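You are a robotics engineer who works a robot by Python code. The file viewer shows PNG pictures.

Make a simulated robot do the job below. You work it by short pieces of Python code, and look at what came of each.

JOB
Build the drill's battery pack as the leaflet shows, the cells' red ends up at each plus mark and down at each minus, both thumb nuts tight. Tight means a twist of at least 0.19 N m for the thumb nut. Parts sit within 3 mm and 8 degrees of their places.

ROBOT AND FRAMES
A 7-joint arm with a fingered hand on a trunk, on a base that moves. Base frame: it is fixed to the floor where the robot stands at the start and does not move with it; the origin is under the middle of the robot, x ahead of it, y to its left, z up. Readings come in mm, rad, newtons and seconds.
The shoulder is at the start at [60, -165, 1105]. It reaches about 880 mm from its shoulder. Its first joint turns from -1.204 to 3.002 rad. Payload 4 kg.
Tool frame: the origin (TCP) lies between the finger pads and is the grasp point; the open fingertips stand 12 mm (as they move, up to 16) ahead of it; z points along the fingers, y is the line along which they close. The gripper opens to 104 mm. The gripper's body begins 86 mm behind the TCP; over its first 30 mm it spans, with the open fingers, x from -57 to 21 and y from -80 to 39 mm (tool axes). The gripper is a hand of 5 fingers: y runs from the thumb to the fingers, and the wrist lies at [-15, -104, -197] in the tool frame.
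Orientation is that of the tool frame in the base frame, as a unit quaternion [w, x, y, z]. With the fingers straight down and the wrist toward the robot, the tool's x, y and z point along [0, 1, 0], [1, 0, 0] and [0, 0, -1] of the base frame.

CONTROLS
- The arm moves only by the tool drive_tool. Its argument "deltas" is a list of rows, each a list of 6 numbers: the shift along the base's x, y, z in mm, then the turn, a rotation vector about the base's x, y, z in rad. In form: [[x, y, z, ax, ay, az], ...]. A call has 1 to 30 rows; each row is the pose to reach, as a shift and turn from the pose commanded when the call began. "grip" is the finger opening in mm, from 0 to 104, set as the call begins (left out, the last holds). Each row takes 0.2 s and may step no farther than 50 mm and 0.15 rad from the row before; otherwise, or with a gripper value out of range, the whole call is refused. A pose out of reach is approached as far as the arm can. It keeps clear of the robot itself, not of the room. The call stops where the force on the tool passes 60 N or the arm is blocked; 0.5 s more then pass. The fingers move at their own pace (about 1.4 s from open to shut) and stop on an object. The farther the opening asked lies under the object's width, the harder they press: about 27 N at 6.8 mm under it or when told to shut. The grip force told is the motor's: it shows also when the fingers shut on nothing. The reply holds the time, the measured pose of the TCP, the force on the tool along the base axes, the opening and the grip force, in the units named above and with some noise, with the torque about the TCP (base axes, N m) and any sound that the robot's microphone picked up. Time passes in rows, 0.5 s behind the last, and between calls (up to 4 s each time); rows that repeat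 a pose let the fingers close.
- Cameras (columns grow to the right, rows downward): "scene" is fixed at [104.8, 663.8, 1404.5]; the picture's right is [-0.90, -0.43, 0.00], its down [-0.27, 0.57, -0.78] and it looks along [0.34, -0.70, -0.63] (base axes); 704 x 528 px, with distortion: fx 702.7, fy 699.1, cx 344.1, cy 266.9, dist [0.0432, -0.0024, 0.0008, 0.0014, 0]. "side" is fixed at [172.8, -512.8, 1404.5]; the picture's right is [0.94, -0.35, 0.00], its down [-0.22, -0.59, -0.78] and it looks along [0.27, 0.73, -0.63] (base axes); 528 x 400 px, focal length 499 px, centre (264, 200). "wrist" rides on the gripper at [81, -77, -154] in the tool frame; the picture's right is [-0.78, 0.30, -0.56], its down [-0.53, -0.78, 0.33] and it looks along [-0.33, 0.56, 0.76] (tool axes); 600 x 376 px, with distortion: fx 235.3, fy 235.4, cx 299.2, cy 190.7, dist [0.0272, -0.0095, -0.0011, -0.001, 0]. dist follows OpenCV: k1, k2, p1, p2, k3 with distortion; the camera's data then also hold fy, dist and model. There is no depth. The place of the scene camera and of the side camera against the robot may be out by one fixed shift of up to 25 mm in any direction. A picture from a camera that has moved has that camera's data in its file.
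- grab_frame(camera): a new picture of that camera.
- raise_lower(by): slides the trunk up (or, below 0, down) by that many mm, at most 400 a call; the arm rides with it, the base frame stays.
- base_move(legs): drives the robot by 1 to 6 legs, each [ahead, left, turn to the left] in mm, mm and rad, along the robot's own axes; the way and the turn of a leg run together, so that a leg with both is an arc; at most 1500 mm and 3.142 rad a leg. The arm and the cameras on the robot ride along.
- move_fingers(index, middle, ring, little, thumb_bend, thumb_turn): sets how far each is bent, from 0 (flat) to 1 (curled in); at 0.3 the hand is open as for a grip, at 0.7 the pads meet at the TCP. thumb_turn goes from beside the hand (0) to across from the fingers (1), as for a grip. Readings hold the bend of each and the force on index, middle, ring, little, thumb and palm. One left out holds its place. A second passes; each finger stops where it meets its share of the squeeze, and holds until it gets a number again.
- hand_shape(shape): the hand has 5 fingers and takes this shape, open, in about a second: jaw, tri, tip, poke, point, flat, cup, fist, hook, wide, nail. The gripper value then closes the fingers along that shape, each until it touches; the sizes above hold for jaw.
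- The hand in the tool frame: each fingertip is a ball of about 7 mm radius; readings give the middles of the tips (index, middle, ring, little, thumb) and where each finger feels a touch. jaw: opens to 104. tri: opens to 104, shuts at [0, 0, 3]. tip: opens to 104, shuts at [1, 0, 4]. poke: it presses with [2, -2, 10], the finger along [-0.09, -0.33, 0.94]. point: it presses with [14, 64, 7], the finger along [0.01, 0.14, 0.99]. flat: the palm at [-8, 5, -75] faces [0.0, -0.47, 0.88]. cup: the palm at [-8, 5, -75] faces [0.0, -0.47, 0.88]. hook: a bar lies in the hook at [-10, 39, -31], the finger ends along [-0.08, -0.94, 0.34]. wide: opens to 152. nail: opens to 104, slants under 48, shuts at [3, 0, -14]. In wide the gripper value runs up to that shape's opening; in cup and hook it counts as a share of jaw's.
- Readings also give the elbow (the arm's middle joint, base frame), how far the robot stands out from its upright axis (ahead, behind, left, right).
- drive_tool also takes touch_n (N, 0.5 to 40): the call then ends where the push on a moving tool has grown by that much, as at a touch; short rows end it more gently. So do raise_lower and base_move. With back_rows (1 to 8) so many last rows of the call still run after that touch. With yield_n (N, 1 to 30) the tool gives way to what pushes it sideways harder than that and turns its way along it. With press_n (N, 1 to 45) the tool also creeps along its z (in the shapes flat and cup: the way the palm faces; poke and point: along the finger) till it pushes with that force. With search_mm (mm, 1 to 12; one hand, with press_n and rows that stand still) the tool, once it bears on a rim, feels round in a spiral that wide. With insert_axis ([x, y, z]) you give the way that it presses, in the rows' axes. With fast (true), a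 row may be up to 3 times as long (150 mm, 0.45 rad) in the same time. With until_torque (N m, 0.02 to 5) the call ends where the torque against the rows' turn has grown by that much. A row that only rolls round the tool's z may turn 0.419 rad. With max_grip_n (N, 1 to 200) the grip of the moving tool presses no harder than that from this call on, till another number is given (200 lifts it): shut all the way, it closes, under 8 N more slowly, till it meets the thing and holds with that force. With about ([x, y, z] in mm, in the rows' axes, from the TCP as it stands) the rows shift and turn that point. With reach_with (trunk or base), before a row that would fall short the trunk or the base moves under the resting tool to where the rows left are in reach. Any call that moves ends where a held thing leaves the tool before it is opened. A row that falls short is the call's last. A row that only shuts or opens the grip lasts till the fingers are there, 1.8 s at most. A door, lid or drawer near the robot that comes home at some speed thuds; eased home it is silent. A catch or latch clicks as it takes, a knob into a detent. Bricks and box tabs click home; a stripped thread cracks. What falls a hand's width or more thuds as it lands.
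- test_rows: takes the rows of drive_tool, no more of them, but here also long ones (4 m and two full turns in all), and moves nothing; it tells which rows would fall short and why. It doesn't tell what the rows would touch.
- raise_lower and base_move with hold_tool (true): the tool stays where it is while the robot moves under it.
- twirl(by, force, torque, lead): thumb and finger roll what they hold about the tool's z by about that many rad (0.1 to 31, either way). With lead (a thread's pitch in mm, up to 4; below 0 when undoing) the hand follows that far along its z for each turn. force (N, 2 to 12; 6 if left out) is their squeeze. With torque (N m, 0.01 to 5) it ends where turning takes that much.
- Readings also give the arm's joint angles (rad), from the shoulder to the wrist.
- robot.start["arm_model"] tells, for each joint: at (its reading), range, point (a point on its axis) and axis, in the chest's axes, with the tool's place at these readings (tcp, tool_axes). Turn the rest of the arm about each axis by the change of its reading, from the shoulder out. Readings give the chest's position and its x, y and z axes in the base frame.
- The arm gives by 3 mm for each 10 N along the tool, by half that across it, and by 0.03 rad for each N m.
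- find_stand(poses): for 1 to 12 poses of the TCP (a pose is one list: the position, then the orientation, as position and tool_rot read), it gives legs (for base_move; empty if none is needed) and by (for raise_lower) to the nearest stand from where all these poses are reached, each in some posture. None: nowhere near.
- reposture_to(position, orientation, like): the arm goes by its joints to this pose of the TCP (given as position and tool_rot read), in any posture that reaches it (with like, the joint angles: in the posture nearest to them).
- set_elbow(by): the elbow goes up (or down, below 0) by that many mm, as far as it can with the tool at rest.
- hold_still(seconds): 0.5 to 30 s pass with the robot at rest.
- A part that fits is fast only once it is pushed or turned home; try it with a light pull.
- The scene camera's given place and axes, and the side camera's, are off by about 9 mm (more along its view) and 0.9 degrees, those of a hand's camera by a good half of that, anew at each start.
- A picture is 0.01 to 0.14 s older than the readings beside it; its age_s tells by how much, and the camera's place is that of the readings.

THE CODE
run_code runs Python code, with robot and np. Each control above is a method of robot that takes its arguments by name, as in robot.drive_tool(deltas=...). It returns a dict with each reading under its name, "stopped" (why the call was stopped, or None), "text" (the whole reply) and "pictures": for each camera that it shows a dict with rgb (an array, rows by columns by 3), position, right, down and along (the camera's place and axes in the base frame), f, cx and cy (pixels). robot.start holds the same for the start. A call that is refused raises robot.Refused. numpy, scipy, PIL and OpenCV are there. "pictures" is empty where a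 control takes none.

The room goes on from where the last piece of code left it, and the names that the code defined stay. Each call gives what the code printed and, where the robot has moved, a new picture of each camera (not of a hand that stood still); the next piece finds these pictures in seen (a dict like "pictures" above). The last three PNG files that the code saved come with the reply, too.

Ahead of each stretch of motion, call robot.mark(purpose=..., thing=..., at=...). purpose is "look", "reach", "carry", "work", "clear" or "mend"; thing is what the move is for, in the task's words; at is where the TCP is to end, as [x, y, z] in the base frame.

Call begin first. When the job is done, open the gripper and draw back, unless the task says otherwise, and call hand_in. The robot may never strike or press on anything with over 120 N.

Request:
begin()

```text
The code runs in /workdir/runs/start0.
time: 0.0
position: [262.3, 171.3, 1106.0]
tool_rot: [0.0, 0.707, 0.707, 0.0]
wrist_force: [0.5, 0.8, -0.3]
moment: [-0.01, 0.04, 0.01]
width: 103.7
grip_force: 0.1
shape: jaw
bend: [0.3, 0.3, 0.3, 0.3, 0.3, 0.97]
finger forces: [0.0, 0.1, 0.1, 0.0, 0.1, 0.0]
fingertips: [[6.7, 58.5, 3.6], [-10.3, 59.2, 4.3], [-28.0, 59.2, -0.1], [-42.5, 57.6, -18.4], [-0.4, -58.5, 2.2]]
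joint angles: [2.26, -0.075, -1.276, 2.004, 1.735, -1.817, 2.105]
elbow: [317.9, -119.2, 1323.3]
trunk travel left (down, up): [-600.0, 310.0]
robot x, y, heading: [-1.7, 1.8, 0.002]
stands out: [400.0, 240.0, 240.0, 240.0]
chest position: [1.8, -0.7, 1104.6]
chest axes: [[1.0, 0.0, -0.0017], [0.0, 1.0, 0.0003], [0.0017, -0.0003, 1.0]]
at 0 s; pictures: scene, wrist, side
```

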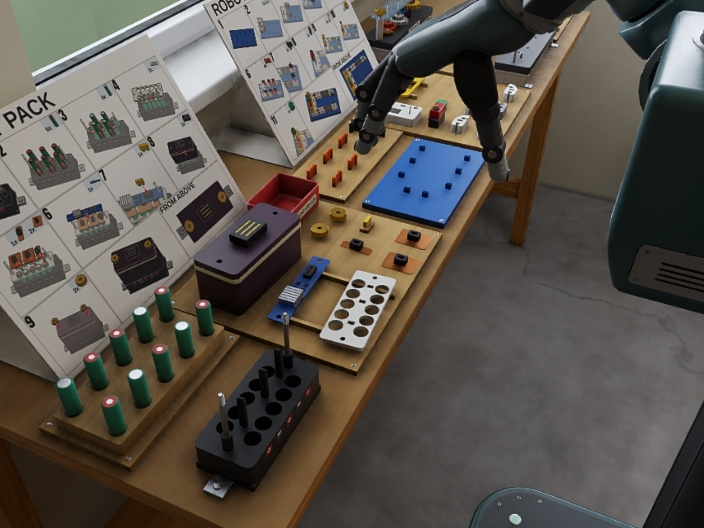

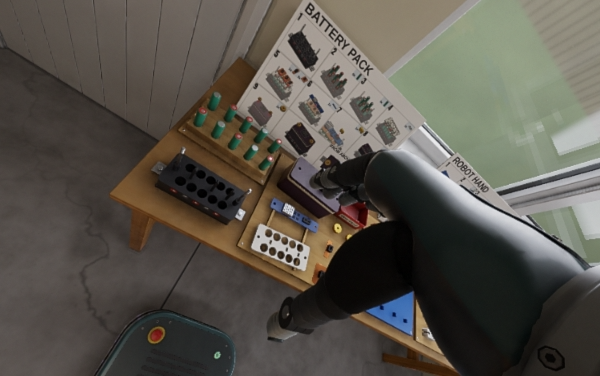

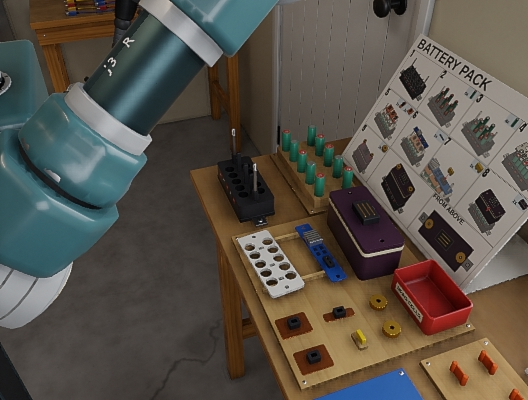

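```python
import numpy as np, cv2
from PIL import Image
S=robot.start
print(S.keys())
for k,v in S.items():
    if k not in('pictures',): print(k,v)
for n,p in S['pictures'].items():
    print(n,{k:v for k,v in p.items() if k!='rgb'})
def save(img,name,box=None,s=3):
    if box: img=img[box[1]:box[3],box[0]:box[2]]
    Image.fromarray(img).resize((img.shape[1]*s,img.shape[0]*s),Image.LANCZOS).save(name)
P=S['pictures']
save(P['scene']['rgb'],'a.png',(0,30,260,380),4)
save(P['scene']['rgb'],'b.png',(20,170,460,520),3)
save(P['side']['rgb'],'c.png',(180,20,528,400),4)
```

```text
dict_keys(['stopped', 'text', 'time', 'position', 'tool_rot', 'wrist_force', 'moment', 'width', 'grip_force', 'shape', 'bend', 'finger forces', 'fingertips', 'joint angles', 'elbow', 'trunk travel left (down, up)', 'robot x, y, heading', 'stands out', 'chest position', 'chest axes', 'pictures', 'arm_model'])
stopped None
text time: 0.0
position: [262.3, 171.3, 1106.0]
tool_rot: [0.0, 0.707, 0.707, 0.0]
wrist_force: [0.5, 0.8, -0.3]
moment: [-0.01, 0.04, 0.01]
width: 103.7
grip_force: 0.1
shape: jaw
bend: [0.3, 0.3, 0.3, 0.3, 0.3, 0.97]
finger forces: [0.0, 0.1, 0.1, 0.0, 0.1, 0.0]
fingertips: [[6.7, 58.5, 3.6], [-10.3, 59.2, 4.3], [-28.0, 59.2, -0.1], [-42.5, 57.6, -18.4], [-0.4, -58.5, 2.2]]
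joint angles: [2.26, -0.075, -1.276, 2.004, 1.735, -1.817, 2.105]
elbow: [317.9, -119.2, 1323.3]
trunk travel left (down, up): [-600.0, 310.0]
robot x, y, heading: [-1.7, 1.8, 0.002]
stands out: [400.0, 240.0, 240.0, 240.0]
chest position: [1.8, -0.7, 1104.6]
chest axes: [[1.0, 0.0, -0.0017], [0.0, 1.0, 0.0003], [0.0017, -0.0003, 1.0]]
time 0.0
position [262.3, 171.3, 1106.0]
tool_rot [0.0, 0.707, 0.707, 0.0]
wrist_force [0.5, 0.8, -0.3]
moment [-0.01, 0.04, 0.01]
width 103.7
grip_force 0.1
shape jaw
bend [0.3, 0.3, 0.3, 0.3, 0.3, 0.97]
finger forces [0.0, 0.1, 0.1, 0.0, 0.1, 0.0]
fingertips [[6.7, 58.5, 3.6], [-10.3, 59.2, 4.3], [-28.0, 59.2, -0.1], [-42.5, 57.6, -18.4], [-0.4, -58.5, 2.2]]
joint angles [2.26, -0.075, -1.276, 2.004, 1.735, -1.817, 2.105]
elbow [317.9, -119.2, 1323.3]
trunk travel left (down, up) [-600.0, 310.0]
robot x, y, heading [-1.7, 1.8, 0.002]
stands out [400.0, 240.0, 240.0, 240.0]
chest position [1.8, -0.7, 1104.6]
chest axes [[1.0, 0.0, -0.0017], [0.0, 1.0, 0.0003], [0.0017, -0.0003, 1.0]]
arm_model {'at': [2.26003, -0.0754, -1.27618, 2.00294, 1.73503, -1.81619, 2.10487], 'range': [[-1.15192, 2.96706], [-0.40143, 2.56563], [-2.56563, 2.56563], [0.03491, 2.51327], [-2.86234, 2.86234], [-2.00713, 2.00713], [-3.00197, 3.00197]], 'point': [[58.1, -94.6, 0.0], [58.1, -164.6, 0.1], [136.5, -156.9, 64.9], [314.6, -119.8, 219.7], [271.2, -25.0, 221.9], [153.6, 156.7, 199.1], [186.8, 156.7, 155.2]], 'axis': [[0.0, -1.0, 0.0003], [0.6373, -0.0003, -0.7707], [0.7685, 0.0756, 0.6354], [-0.593, -0.2892, 0.7515], [-0.5403, 0.8349, -0.1051], [0.686, 0.5094, 0.5196], [0.604, -0.0004, -0.797]], 'slides': [False, False, False, False, False, False, False], 'tcp': [258.6, 171.6, 2.1], 'tool_axes': [[0.0, 1.0, -0.0005], [1.0, 0.0, 0.0027], [0.0027, -0.0005, -1.0]]}
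scene {'position': array([ 104.8,  663.8, 1404.5]), 'right': array([-0.901 , -0.4337,  0.    ]), 'down': array([-0.2723,  0.5657, -0.7783]), 'along': array([ 0.3376, -0.7013, -0.6279]), 'f': 702.7, 'cx': 344.1, 'cy': 266.9, 'fy': 699.1, 'dist': array([ 0.0432, -0.0024,  0.0008,  0.0014,  0.    ]), 'model': 'radial', 'age_s': 0.05}
wrist {'position': array([ 183.4,  252.1, 1260.1]), 'right': array([ 0.2973, -0.7759,  0.5563]), 'down': array([-0.7764, -0.5356, -0.332 ]), 'along': array([ 0.5557, -0.3333, -0.7617]), 'f': 235.3, 'cx': 299.2, 'cy': 190.7, 'fy': 235.4, 'dist': array([ 0.0272, -0.0095, -0.0011, -0.001 ,  0.    ]), 'model': 'radial', 'age_s': 0.04}
side {'position': array([ 172.8, -512.8, 1404.5]), 'right': array([ 0.937 , -0.3495,  0.    ]), 'down': array([-0.2199, -0.5897, -0.7771]), 'along': array([ 0.2716,  0.7281, -0.6294]), 'f': 499.2, 'cx': 264.0, 'cy': 200.0, 'age_s': 0.034}
at 0 s; pictures: a.png, b.png, c.png
```

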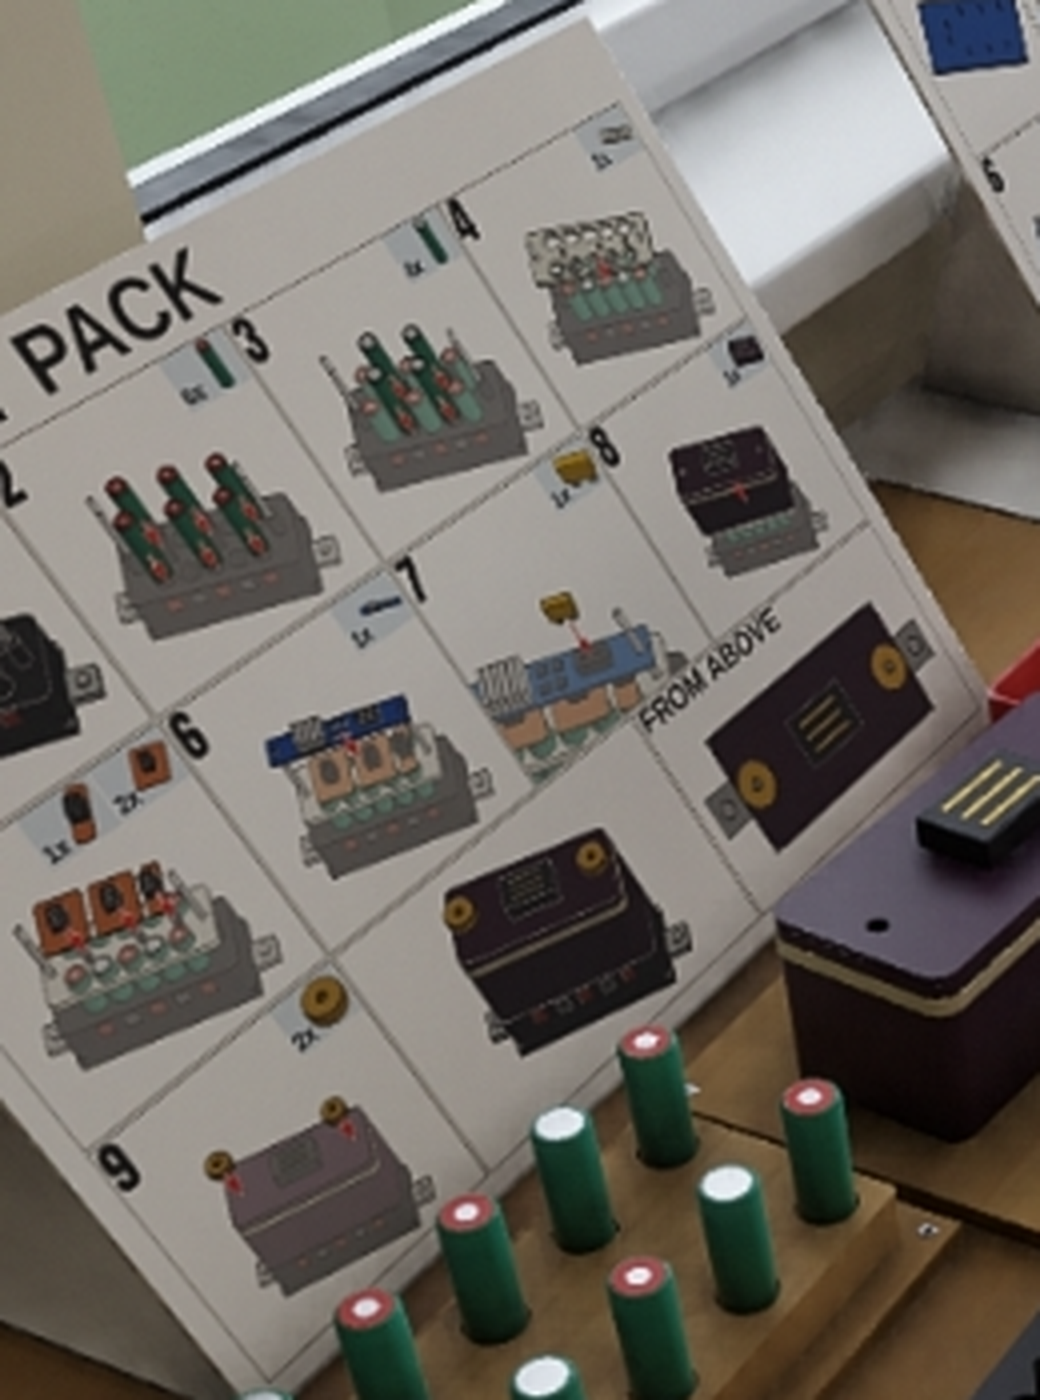

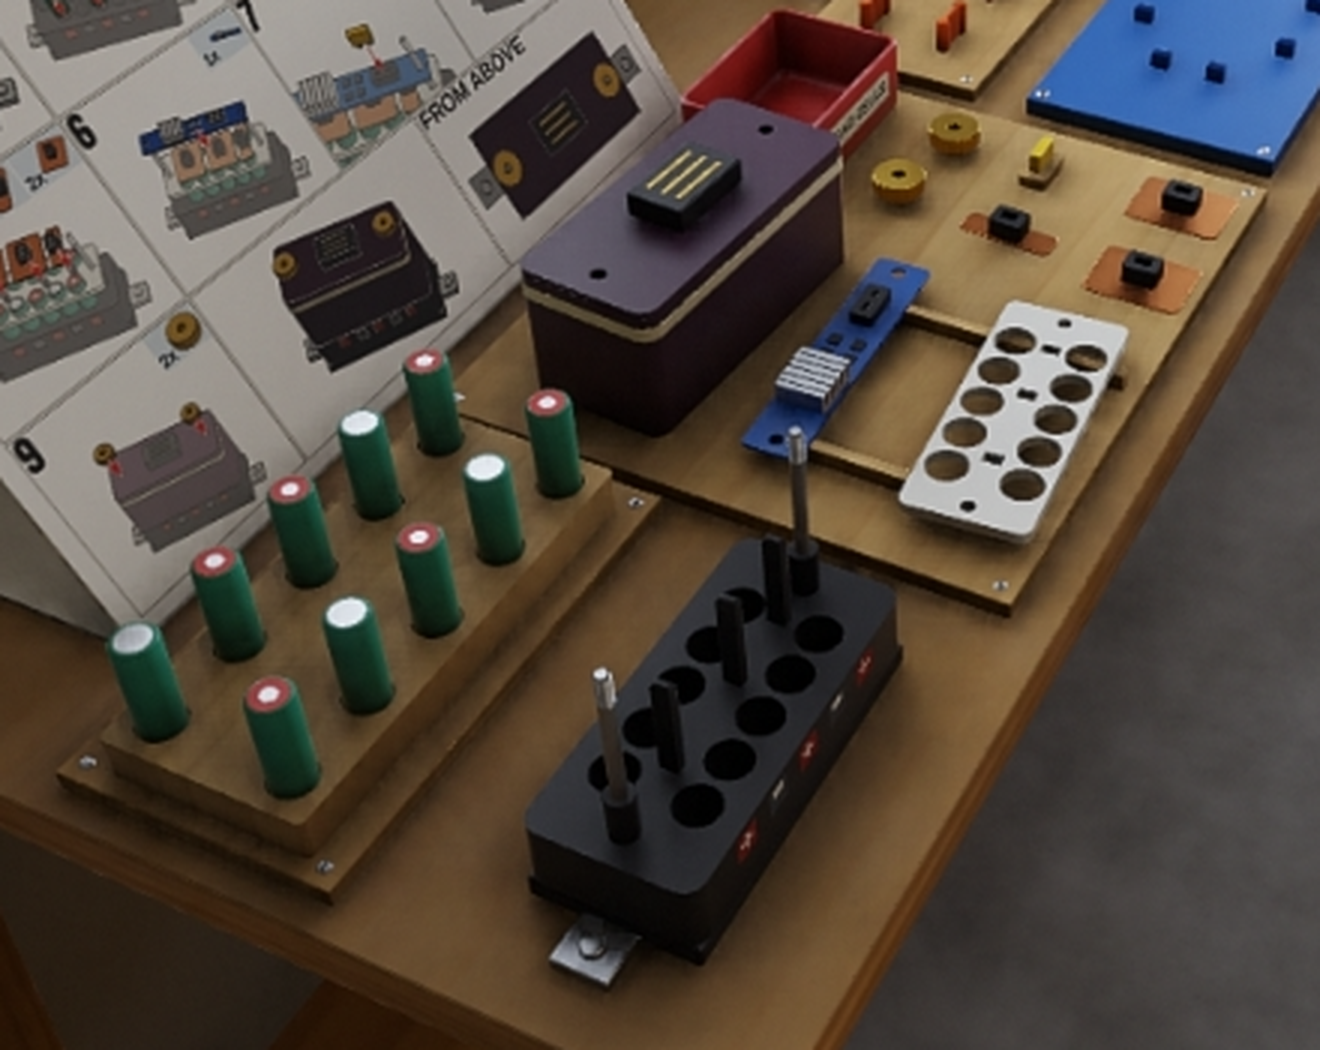

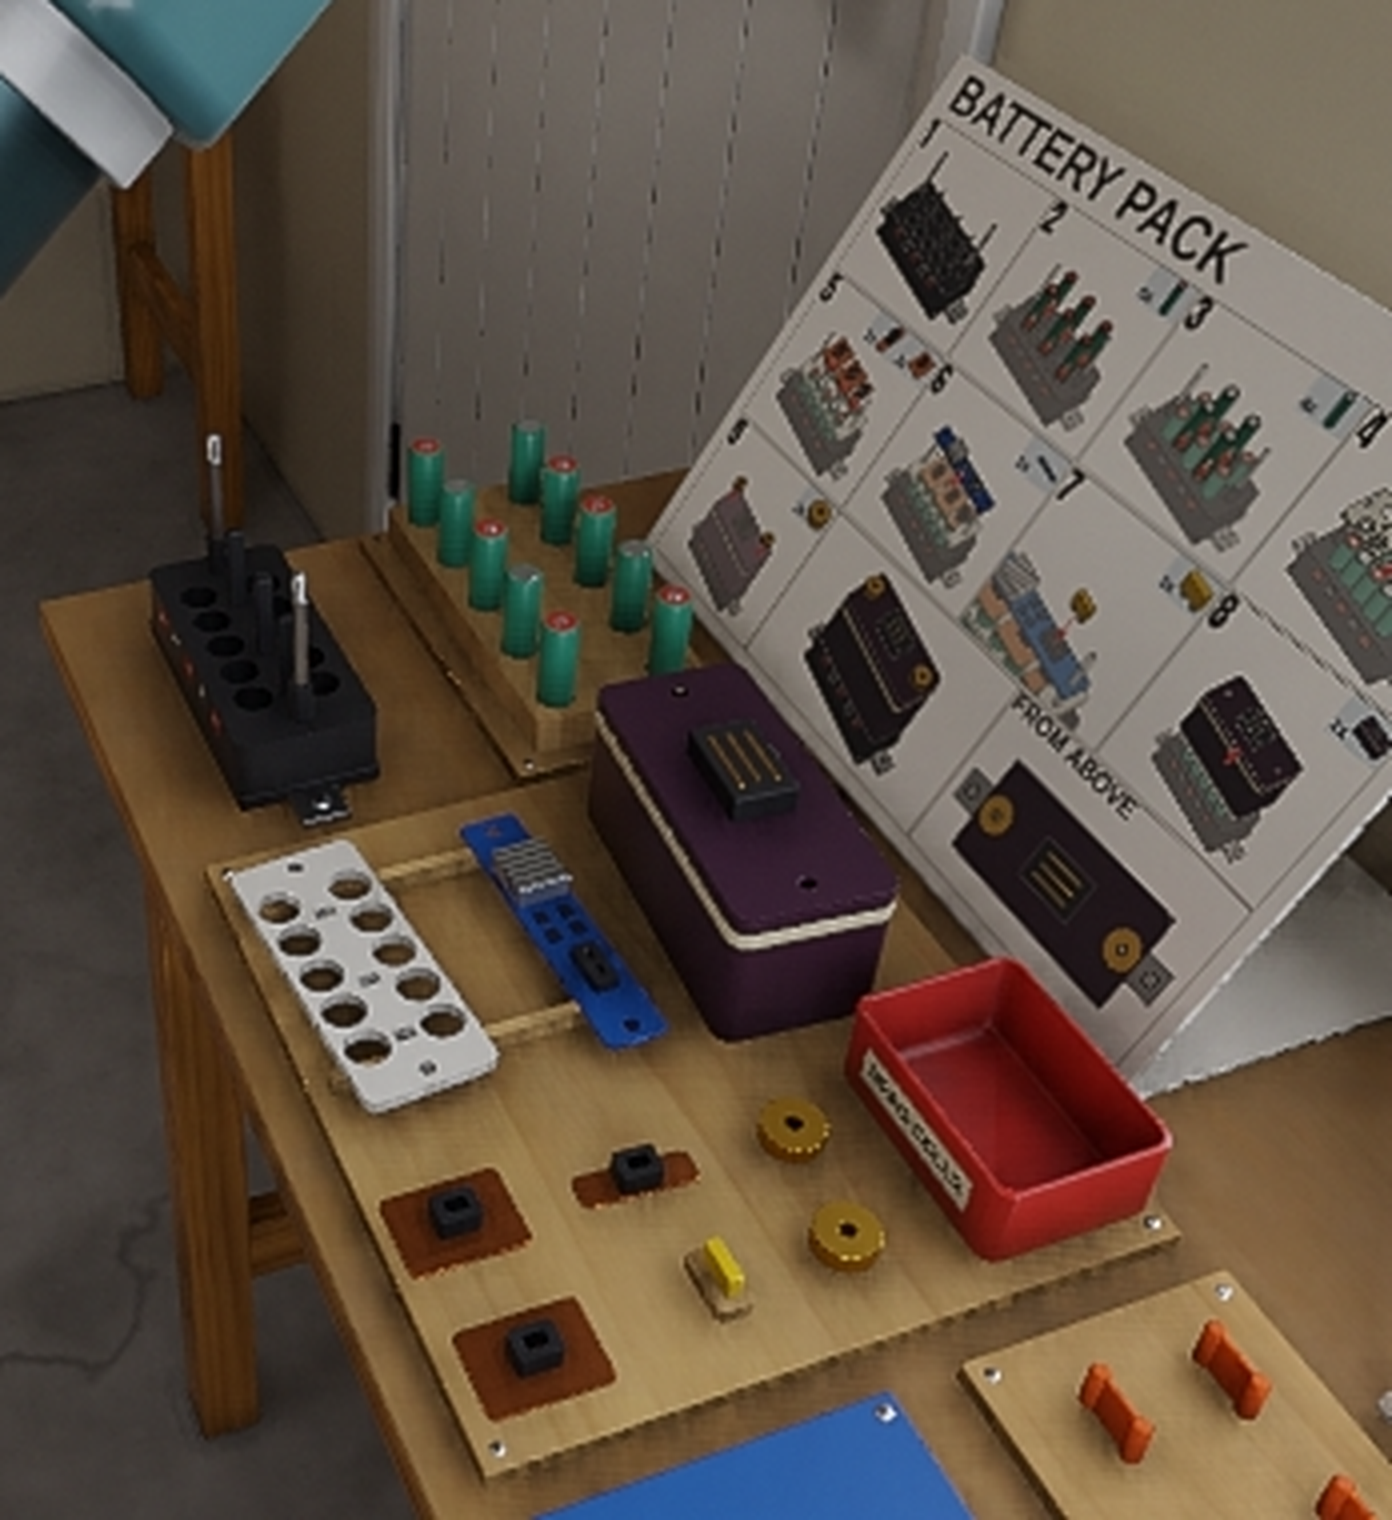

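```python
import time
def avg(cam,n=8):
    fr=[robot.grab_frame(camera=cam) for i in range(n)]
    f0=fr[0]
    def pic(f): return f['pictures'][cam] if 'pictures' in f else f
    p=dict(pic(fr[-1])); p['rgb']=np.mean([pic(f)['rgb'].astype(float) for f in fr],0).round().astype(np.uint8)
    return p
t=time.time()
f=robot.grab_frame(camera='scene'); print(f.keys(), f.get('text'))
A0={c:avg(c,10) for c in('scene','side','wrist')}
print(time.time()-t)
def save(img,name,box=None,s=3,gamma=1.0):
    if box: img=img[max(0,box[1]):box[3],max(0,box[0]):box[2]]
    if gamma!=1: img=(255*(img/255.)**gamma).astype(np.uint8)
    Image.fromarray(img).resize((int(img.shape[1]*s),int(img.shape[0]*s)),Image.BICUBIC).save(name)
save(A0['scene']['rgb'],'a.png',(0,130,130,310),8,0.8)
save(A0['scene']['rgb'],'b.png',(180,300,340,510),7,0.55)
save(A0['wrist']['rgb'],'c.png',(130,0,430,290),5,0.8)
```

```text
dict_keys(['stopped', 'text', 'taken', 'pictures']) taken
15.55606484413147
at 0 s; pictures: a.png, b.png, c.png
```

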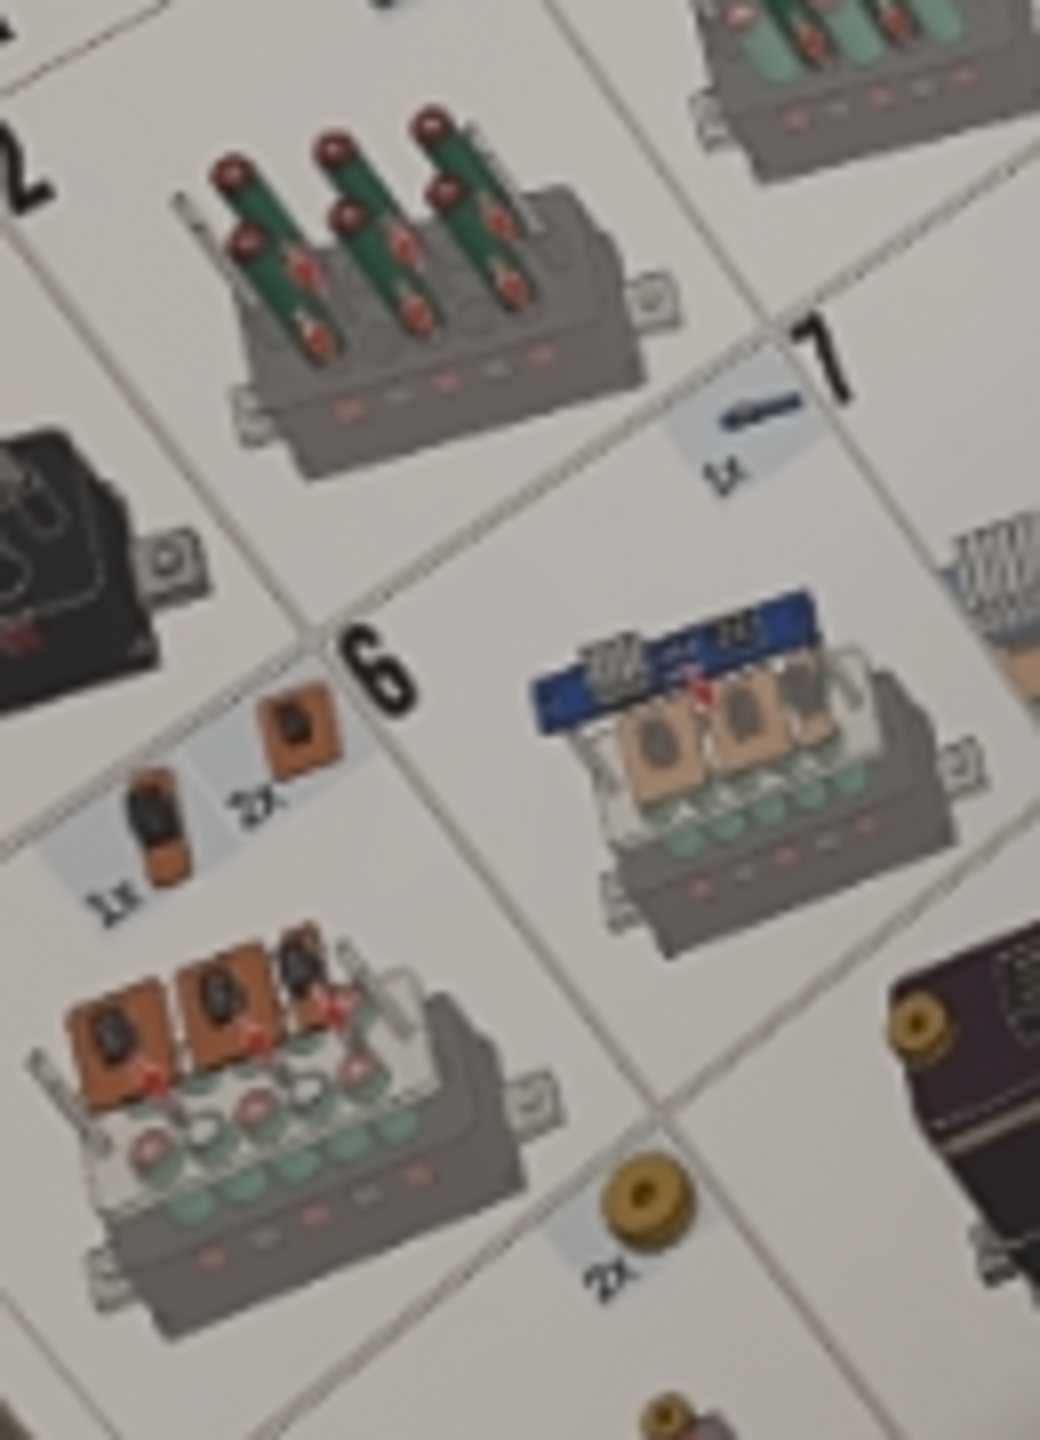

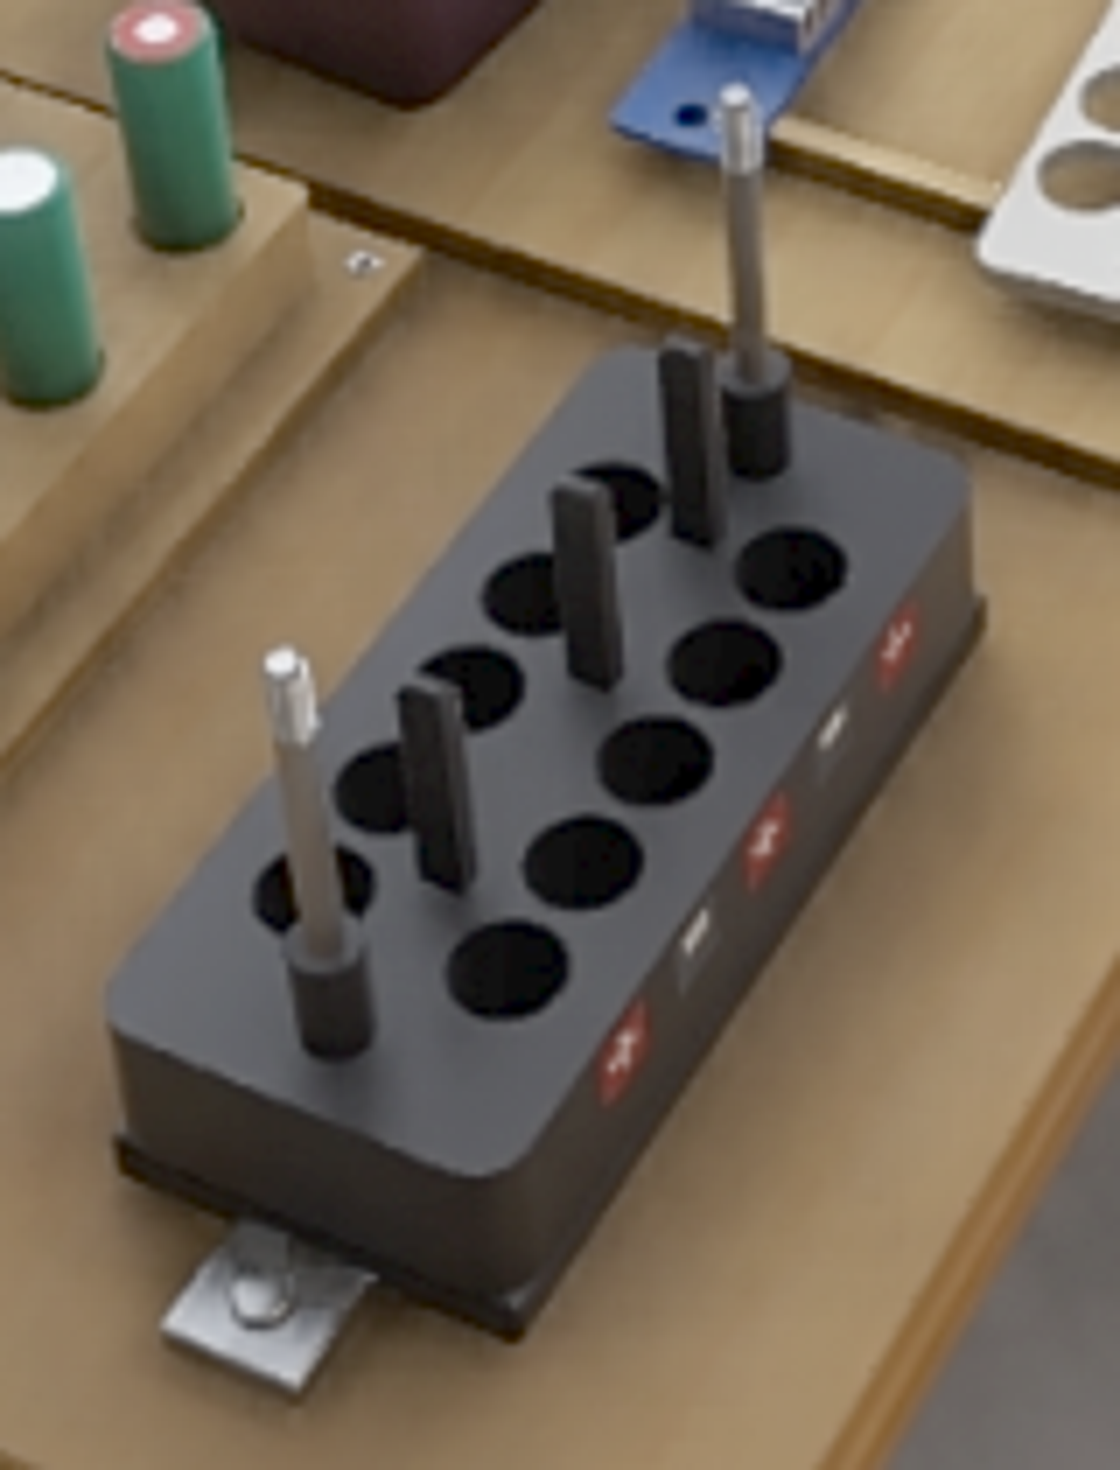

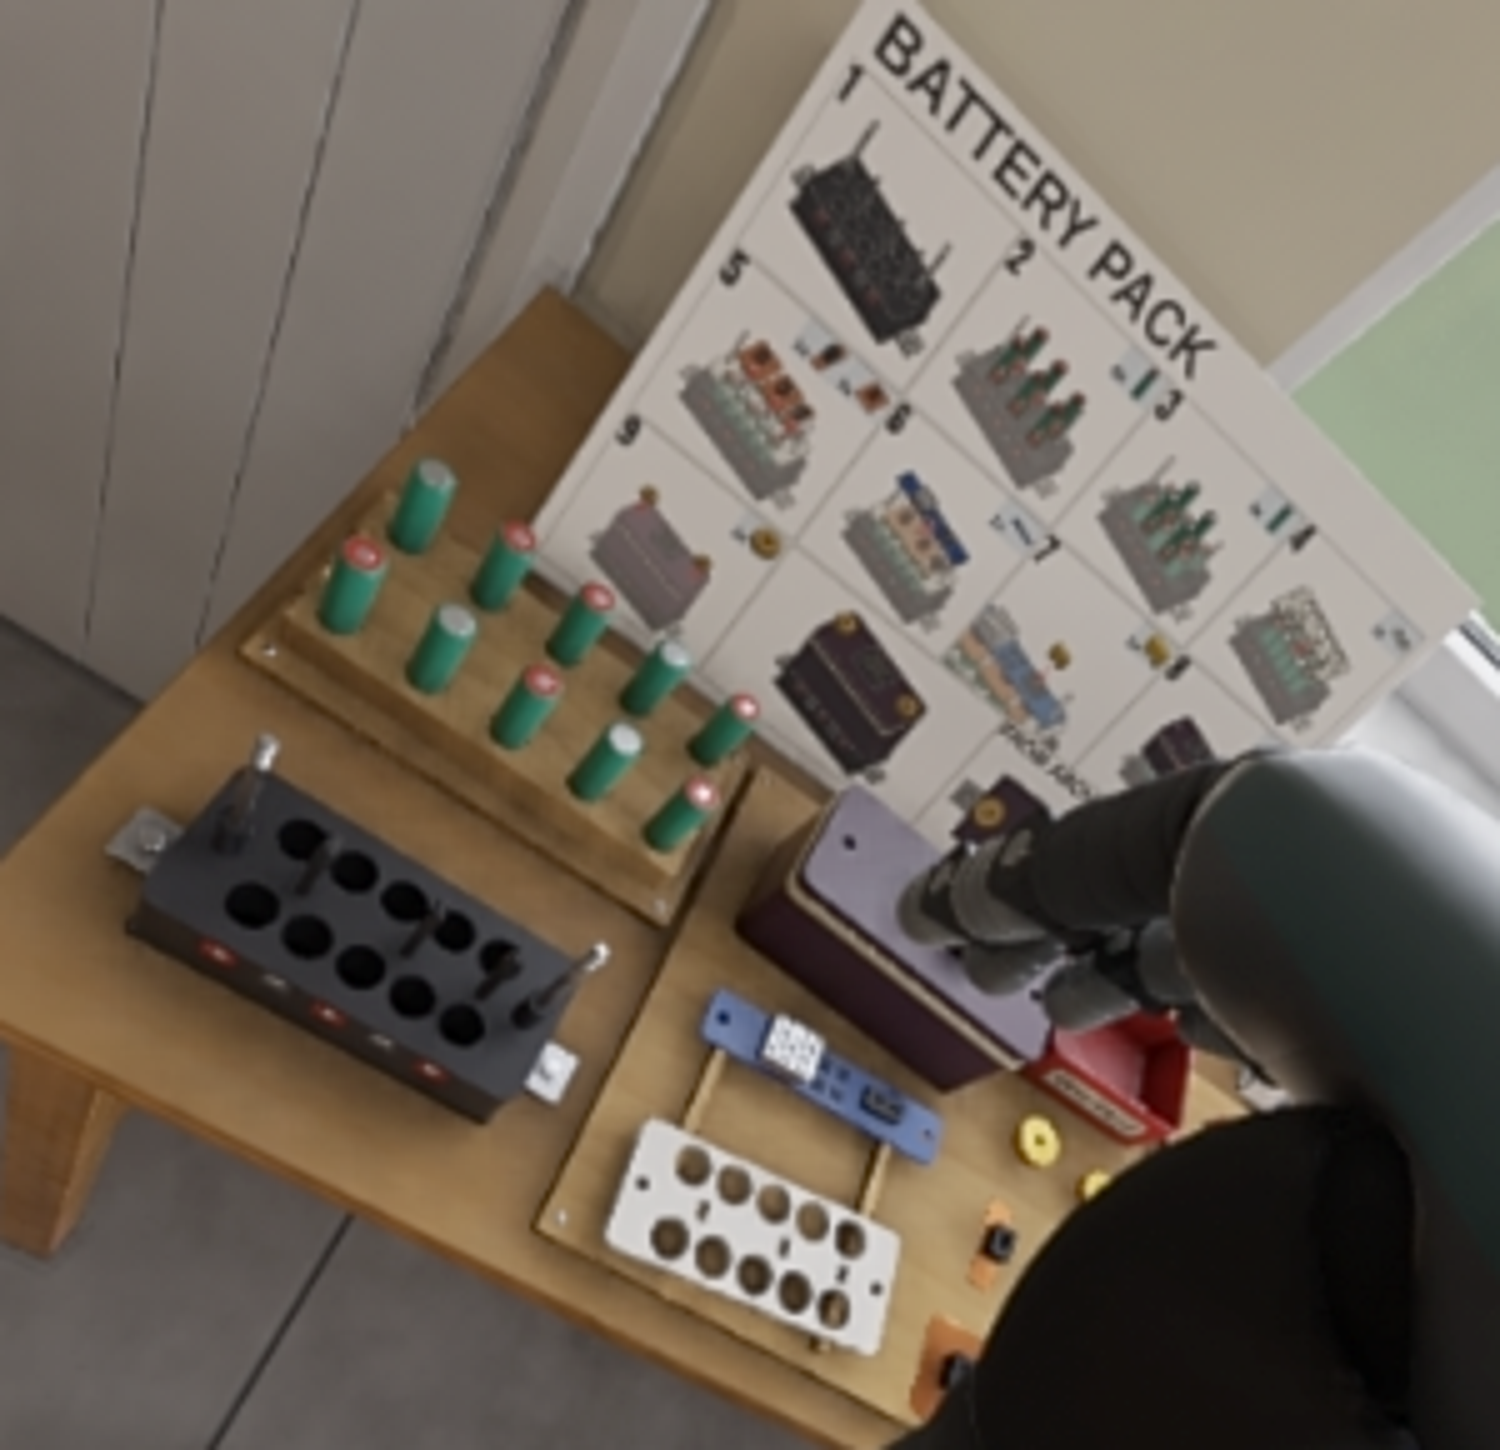

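```python
from scipy.spatial.transform import Rotation as Rot
from scipy.optimize import least_squares
np.set_printoptions(precision=2,suppress=True,linewidth=160)
def cam(p):
    R=np.array([p['right'],p['down'],p['along']],float)
    u,s,vt=np.linalg.svd(R); R=u@vt
    return dict(R=R,t=np.array(p['position'],float),fx=p['f'],fy=p.get('fy',p['f']),cx=p['cx'],cy=p['cy'],d=np.array(p.get('dist',np.zeros(5)),float))
def proj(c,X):
    X=np.atleast_2d(np.array(X,float)); Y=(X-c['t'])@c['R'].T
    x=Y[:,0]/Y[:,2]; y=Y[:,1]/Y[:,2]; r2=x*x+y*y; k1,k2,p1,p2,k3=c['d']
    f=1+k1*r2+k2*r2*r2+k3*r2**3
    xd=x*f+2*p1*x*y+p2*(r2+2*x*x); yd=y*f+p1*(r2+2*y*y)+2*p2*x*y
    return np.stack([c['fx']*xd+c['cx'],c['fy']*yd+c['cy']],1)
def ray(c,uv):
    K=np.array([[c['fx'],0,c['cx']],[0,c['fy'],c['cy']],[0,0,1]])
    n=cv2.undistortPointsIter(np.array(uv,float).reshape(-1,1,2),K,c['d'],None,None,(3,50,1e-9)).reshape(-1,2) if hasattr(cv2,'undistortPointsIter') else cv2.undistortPoints(np.array(uv,float).reshape(-1,1,2),K,c['d']).reshape(-1,2)
    d=np.c_[n,np.ones(len(n))]@c['R']; return d/np.linalg.norm(d,axis=1)[:,None]
def onz(c,uv,z):
    d=ray(c,uv); return c['t']+d*((z-c['t'][2])/d[:,2])[:,None]
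def tri(obs):
    A=np.zeros((3,3));b=np.zeros(3)
    for c,uv in obs:
        d=ray(c,uv)[0]; M=np.eye(3)-np.outer(d,d); A+=M; b+=M@c['t']
    return np.linalg.solve(A,b)
C0={k:cam(v) for k,v in A0.items()}
def un(pts,o,s): return [(o[0]+(x+.5)/s-.5,o[1]+(y+.5)/s-.5) for x,y in pts]
OB={}
def add(view,names,pts):
    for n,p in zip(names,pts):
        if p is not None: OB.setdefault(n,{})[view]=np.array(p,float)
cn=['cb%d'%i for i in range(5)]+['cf%d'%i for i in range(5)]
add('scene',cn,un([(133,638),(214,561),(289,489),(360,422),(425,360),(268,694),(347,612),(418,537),(485,467),(547,402)],(20,170),3))
add('side',cn,un([(527,428),(562,464),(597,504),(635,549),(673,595),(425,446),(456,486),(490,528),(525,572),(561,621)],(180,20),4))
add('wrist',cn,un([(436,474),(520,539),(597,598),(673,656),(744,707),(364,554),(457,620),(543,681),(625,740),(702,794)],(130,0),5))
hn=['hf%d'%i for i in range(5)]
add('scene',hn,un([(507,970),(583,863),(656,761),(725,663),(791,568)],(180,300),7))
add('side',hn,un([(197,597),(210,621),(224,646),(239,671),(254,698)],(180,20),4))
add('wrist',hn,un([(252,906),(307,937),(360,967),(412,997),(462,1026)],(130,0),5))
add('scene',['sL','sR'],un([(283,662),(736,97)],(180,300),7))
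add('side',['sL','sR'],un([(214,439),(299,577)],(180,20),4))
add('wrist',['sL','sR'],un([(267,744),(599,951)],(130,0),5))
nn=['wL','wR','bL','bR','covL','covR','nut1','nut2','scrA','scrB','scrC']
add('scene',nn,un([(968,506),(1064,323),(776,439),(898,271),(598,273),(766,129),(899,176),(955,126),(1000,585),(1246,192),(635,502)],(20,170),3))
add('side',nn,un([(295,868),(428,1068),(493,832),(632,1024),(679,690),(808,883),(794,1123),(847,1230),(230,876),(498,1449),(529,766)],(180,20),4))
add('wrist',['wL','wR','bL','bR','covL','nut1','scrA','scrC'],un([(642,1183),(876,1289),(723,1017),(927,1135),(849,842),(1039,1140),(560,1216),(659,905)],(130,0),5))
for n,o in OB.items():
    X=tri([(C0[v],uv) for v,uv in o.items()])
    print(n,X,[ (v,(proj(C0[v],X)[0]-uv).round(1)) for v,uv in o.items()])
```

```text
cb0 [592.62 334.73 837.45] [('scene', array([ 0.8, -0.7])), ('side', array([-2.8,  3.9])), ('wrist', array([ 1.5, -4.7]))]
cb1 [592.94 292.75 837.66] [('scene', array([ 0.9, -1.2])), ('side', array([-3.2,  4.4])), ('wrist', array([ 1.5, -5. ]))]
cb2 [592.82 251.29 837.84] [('scene', array([ 1. , -0.9])), ('side', array([-3.4,  4.5])), ('wrist', array([ 1.7, -4.9]))]
cb3 [592.95 208.52 837.32] [('scene', array([ 1.2, -0.9])), ('side', array([-3.4,  4.5])), ('wrist', array([ 1.6, -4.7]))]
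cb4 [592.71 167.02 837.81] [('scene', array([ 1.2, -0.8])), ('side', array([-3.3,  4.3])), ('wrist', array([ 1.5, -4.3]))]
cf0 [531.85 334.97 838.73] [('scene', array([ 0.8, -1.1])), ('side', array([-3.2,  4. ])), ('wrist', array([ 1.6, -5.1]))]
cf1 [531.94 292.61 838.62] [('scene', array([ 1. , -1.3])), ('side', array([-3.2,  4.1])), ('wrist', array([ 1.5, -5. ]))]
cf2 [532.59 250.76 838.24] [('scene', array([ 1. , -1.3])), ('side', array([-3.4,  4.2])), ('wrist', array([ 1.5, -4.9]))]
cf3 [532.5  208.53 838.45] [('scene', array([ 1.3, -1.5])), ('side', array([-3.6,  4.4])), ('wrist', array([ 1.4, -4.9]))]
cf4 [532.49 166.48 838.25] [('scene', array([ 1.5, -1.4])), ('side', array([-3.5,  4.3])), ('wrist', array([ 1.2, -4.6]))]
hf0 [388.2  290.94 806.82] [('scene', array([ 2.1, -1.6])), ('side', array([-3.6,  3.3])), ('wrist', array([ 1.5, -5.7]))]
hf1 [388.27 269.02 806.84] [('scene', array([ 2. , -1.6])), ('side', array([-3.6,  3.3])), ('wrist', array([ 1.4, -5.6]))]
hf2 [388.47 247.06 806.64] [('scene', array([ 1.8, -1.6])), ('side', array([-3.7,  3.3])), ('wrist', array([ 1.4, -5.4]))]
hf3 [388.72 224.96 806.66] [('scene', array([ 1.8, -1.7])), ('side', array([-3.9,  3.4])), ('wrist', array([ 1.3, -5.5]))]
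hf4 [388.94 202.74 806.4 ] [('scene', array([ 1.9, -1.7])), ('side', array([-4. ,  3.4])), ('wrist', array([ 1.3, -5.4]))]
sL [406.32 309.76 885.1 ] [('scene', array([ 1.1, -0.9])), ('side', array([-3.8,  3.6])), ('wrist', array([ 2.4, -6.1]))]
sR [406.34 182.67 885.57] [('scene', array([ 1.5, -1.2])), ('side', array([-3.9,  3.7])), ('wrist', array([ 1.7, -5.4]))]
wL [374.49 101.76 789.94] [('scene', array([ 2.4, -1.6])), ('side', array([-3.9,  3.1])), ('wrist', array([ 0.8, -5.1]))]
wR [386.22 -25.95 789.27] [('scene', array([ 3. , -1.7])), ('side', array([-4. ,  3.3])), ('wrist', array([ 0.3, -5. ]))]
bL [469.24  96.52 784.78] [('scene', array([ 2.2, -1.3])), ('side', array([-3.5,  3.5])), ('wrist', array([ 0.8, -4.4]))]
bR [475.15 -31.43 785.29] [('scene', array([ 2.5, -1.6])), ('side', array([-3.8,  3.8])), ('wrist', array([ 0.4, -4.3]))]
covL [555.93  92.89 844.48] [('scene', array([ 1.6, -1.5])), ('side', array([-3.5,  4.4])), ('wrist', array([ 1. , -4.2]))]
covR [551.21 -31.75 845.01] [('scene', array([-2.3, -2. ])), ('side', array([-2. ,  1.7]))]
nut1 [ 510.53 -100.88  786.01] [('scene', array([ 2.3, -2.1])), ('side', array([-3.9,  4.1])), ('wrist', array([ 0.1, -3.9]))]
nut2 [ 509.13 -148.5   786.1 ] [('scene', array([-1.6, -1.2])), ('side', array([-1.7,  1.2]))]
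scrA [350.08 123.51 774.31] [('scene', array([ 2.1, -1.4])), ('side', array([-4.1,  2.9])), ('wrist', array([ 1.1, -5.1]))]
scrB [ 356.71 -176.53  771.6 ] [('scene', array([-0.6, -0.3])), ('side', array([-0.7,  0.4]))]
scrC [511.03 146.1  772.22] [('scene', array([ 1.9, -1. ])), ('side', array([-3.3,  3.5])), ('wrist', array([ 1.1, -4.2]))]
at 0 s; pictures: none, as the robot has not moved
```

```python
for i in range(4):
    p=robot.grab_frame(camera='wrist')['pictures']['wrist']; print(p['position'],np.round(p['along'],4).tolist(),p['age_s'])
def q2R(q): return Rot.from_quat([q[1],q[2],q[3],q[0]]).as_matrix()
def R2q(R):
    q=Rot.from_matrix(R).as_quat(); return [q[3],q[0],q[1],q[2]]
R0=q2R(S['tool_rot']); T0=np.array(S['position'])
tips=np.array(S['fingertips'])@R0.T+T0
print(tips)
def overlay(img,pts,name,box,s,gamma=1,lines=None,ret=False):
    x0,y0,x1,y1=[int(b) for b in box]; x0=max(x0,0);y0=max(y0,0)
    im=img[y0:y1,x0:x1]
    if gamma!=1: im=(255*(im/255.)**gamma).astype(np.uint8)
    im=np.array(Image.fromarray(im).resize((im.shape[1]*s,im.shape[0]*s),Image.BICUBIC))
    f=lambda p:(((np.array(p)-[x0,y0]+.5)*s-.5)*16).round().astype(int)
    for p in (pts if pts is not None else []):
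        cv2.circle(im,tuple(int(v) for v in f(p)),32,(255,0,255),-1,cv2.LINE_AA,4)
    for L in (lines or []):
        cv2.polylines(im,[f(L).astype(np.int32).reshape(-1,1,2)],False,(0,255,0),1,cv2.LINE_AA,4)
    if ret: return im
    Image.fromarray(im).save(name)
def ball(c,X,r=7):
    X=np.array(X,float); d=X-c['t']; d/=np.linalg.norm(d); a=np.cross(d,[0.3,0.2,1]);a/=np.linalg.norm(a); b=np.cross(d,a)
    t=np.linspace(0,2*np.pi,40); return proj(c,X+r*(np.outer(np.cos(t),a)+np.outer(np.sin(t),b)))
overlay(A0['scene']['rgb'],proj(C0['scene'],tips),'a.png',(330,60,530,200),6,0.6,[ball(C0['scene'],t) for t in tips])
overlay(A0['wrist']['rgb'],proj(C0['wrist'],tips),'b.png',(240,130,440,360),5,0.6,[ball(C0['wrist'],t) for t in tips])
```

```text
[ 183.4  252.1 1260.1] [0.5557, -0.3333, -0.7617] 0.04
[ 183.4  252.1 1260.1] [0.5557, -0.3333, -0.7617] 0.04
[ 183.4  252.1 1260.1] [0.5557, -0.3333, -0.7617] 0.04
[ 183.4  252.1 1260.1] [0.5557, -0.3333, -0.7617] 0.04
[[ 320.8  178.  1102.4]
 [ 321.5  161.  1101.7]
 [ 321.5  143.3 1106.1]
 [ 319.9  128.8 1124.4]
 [ 203.8  170.9 1103.8]]
at 0 s; pictures: a.png, b.png
```

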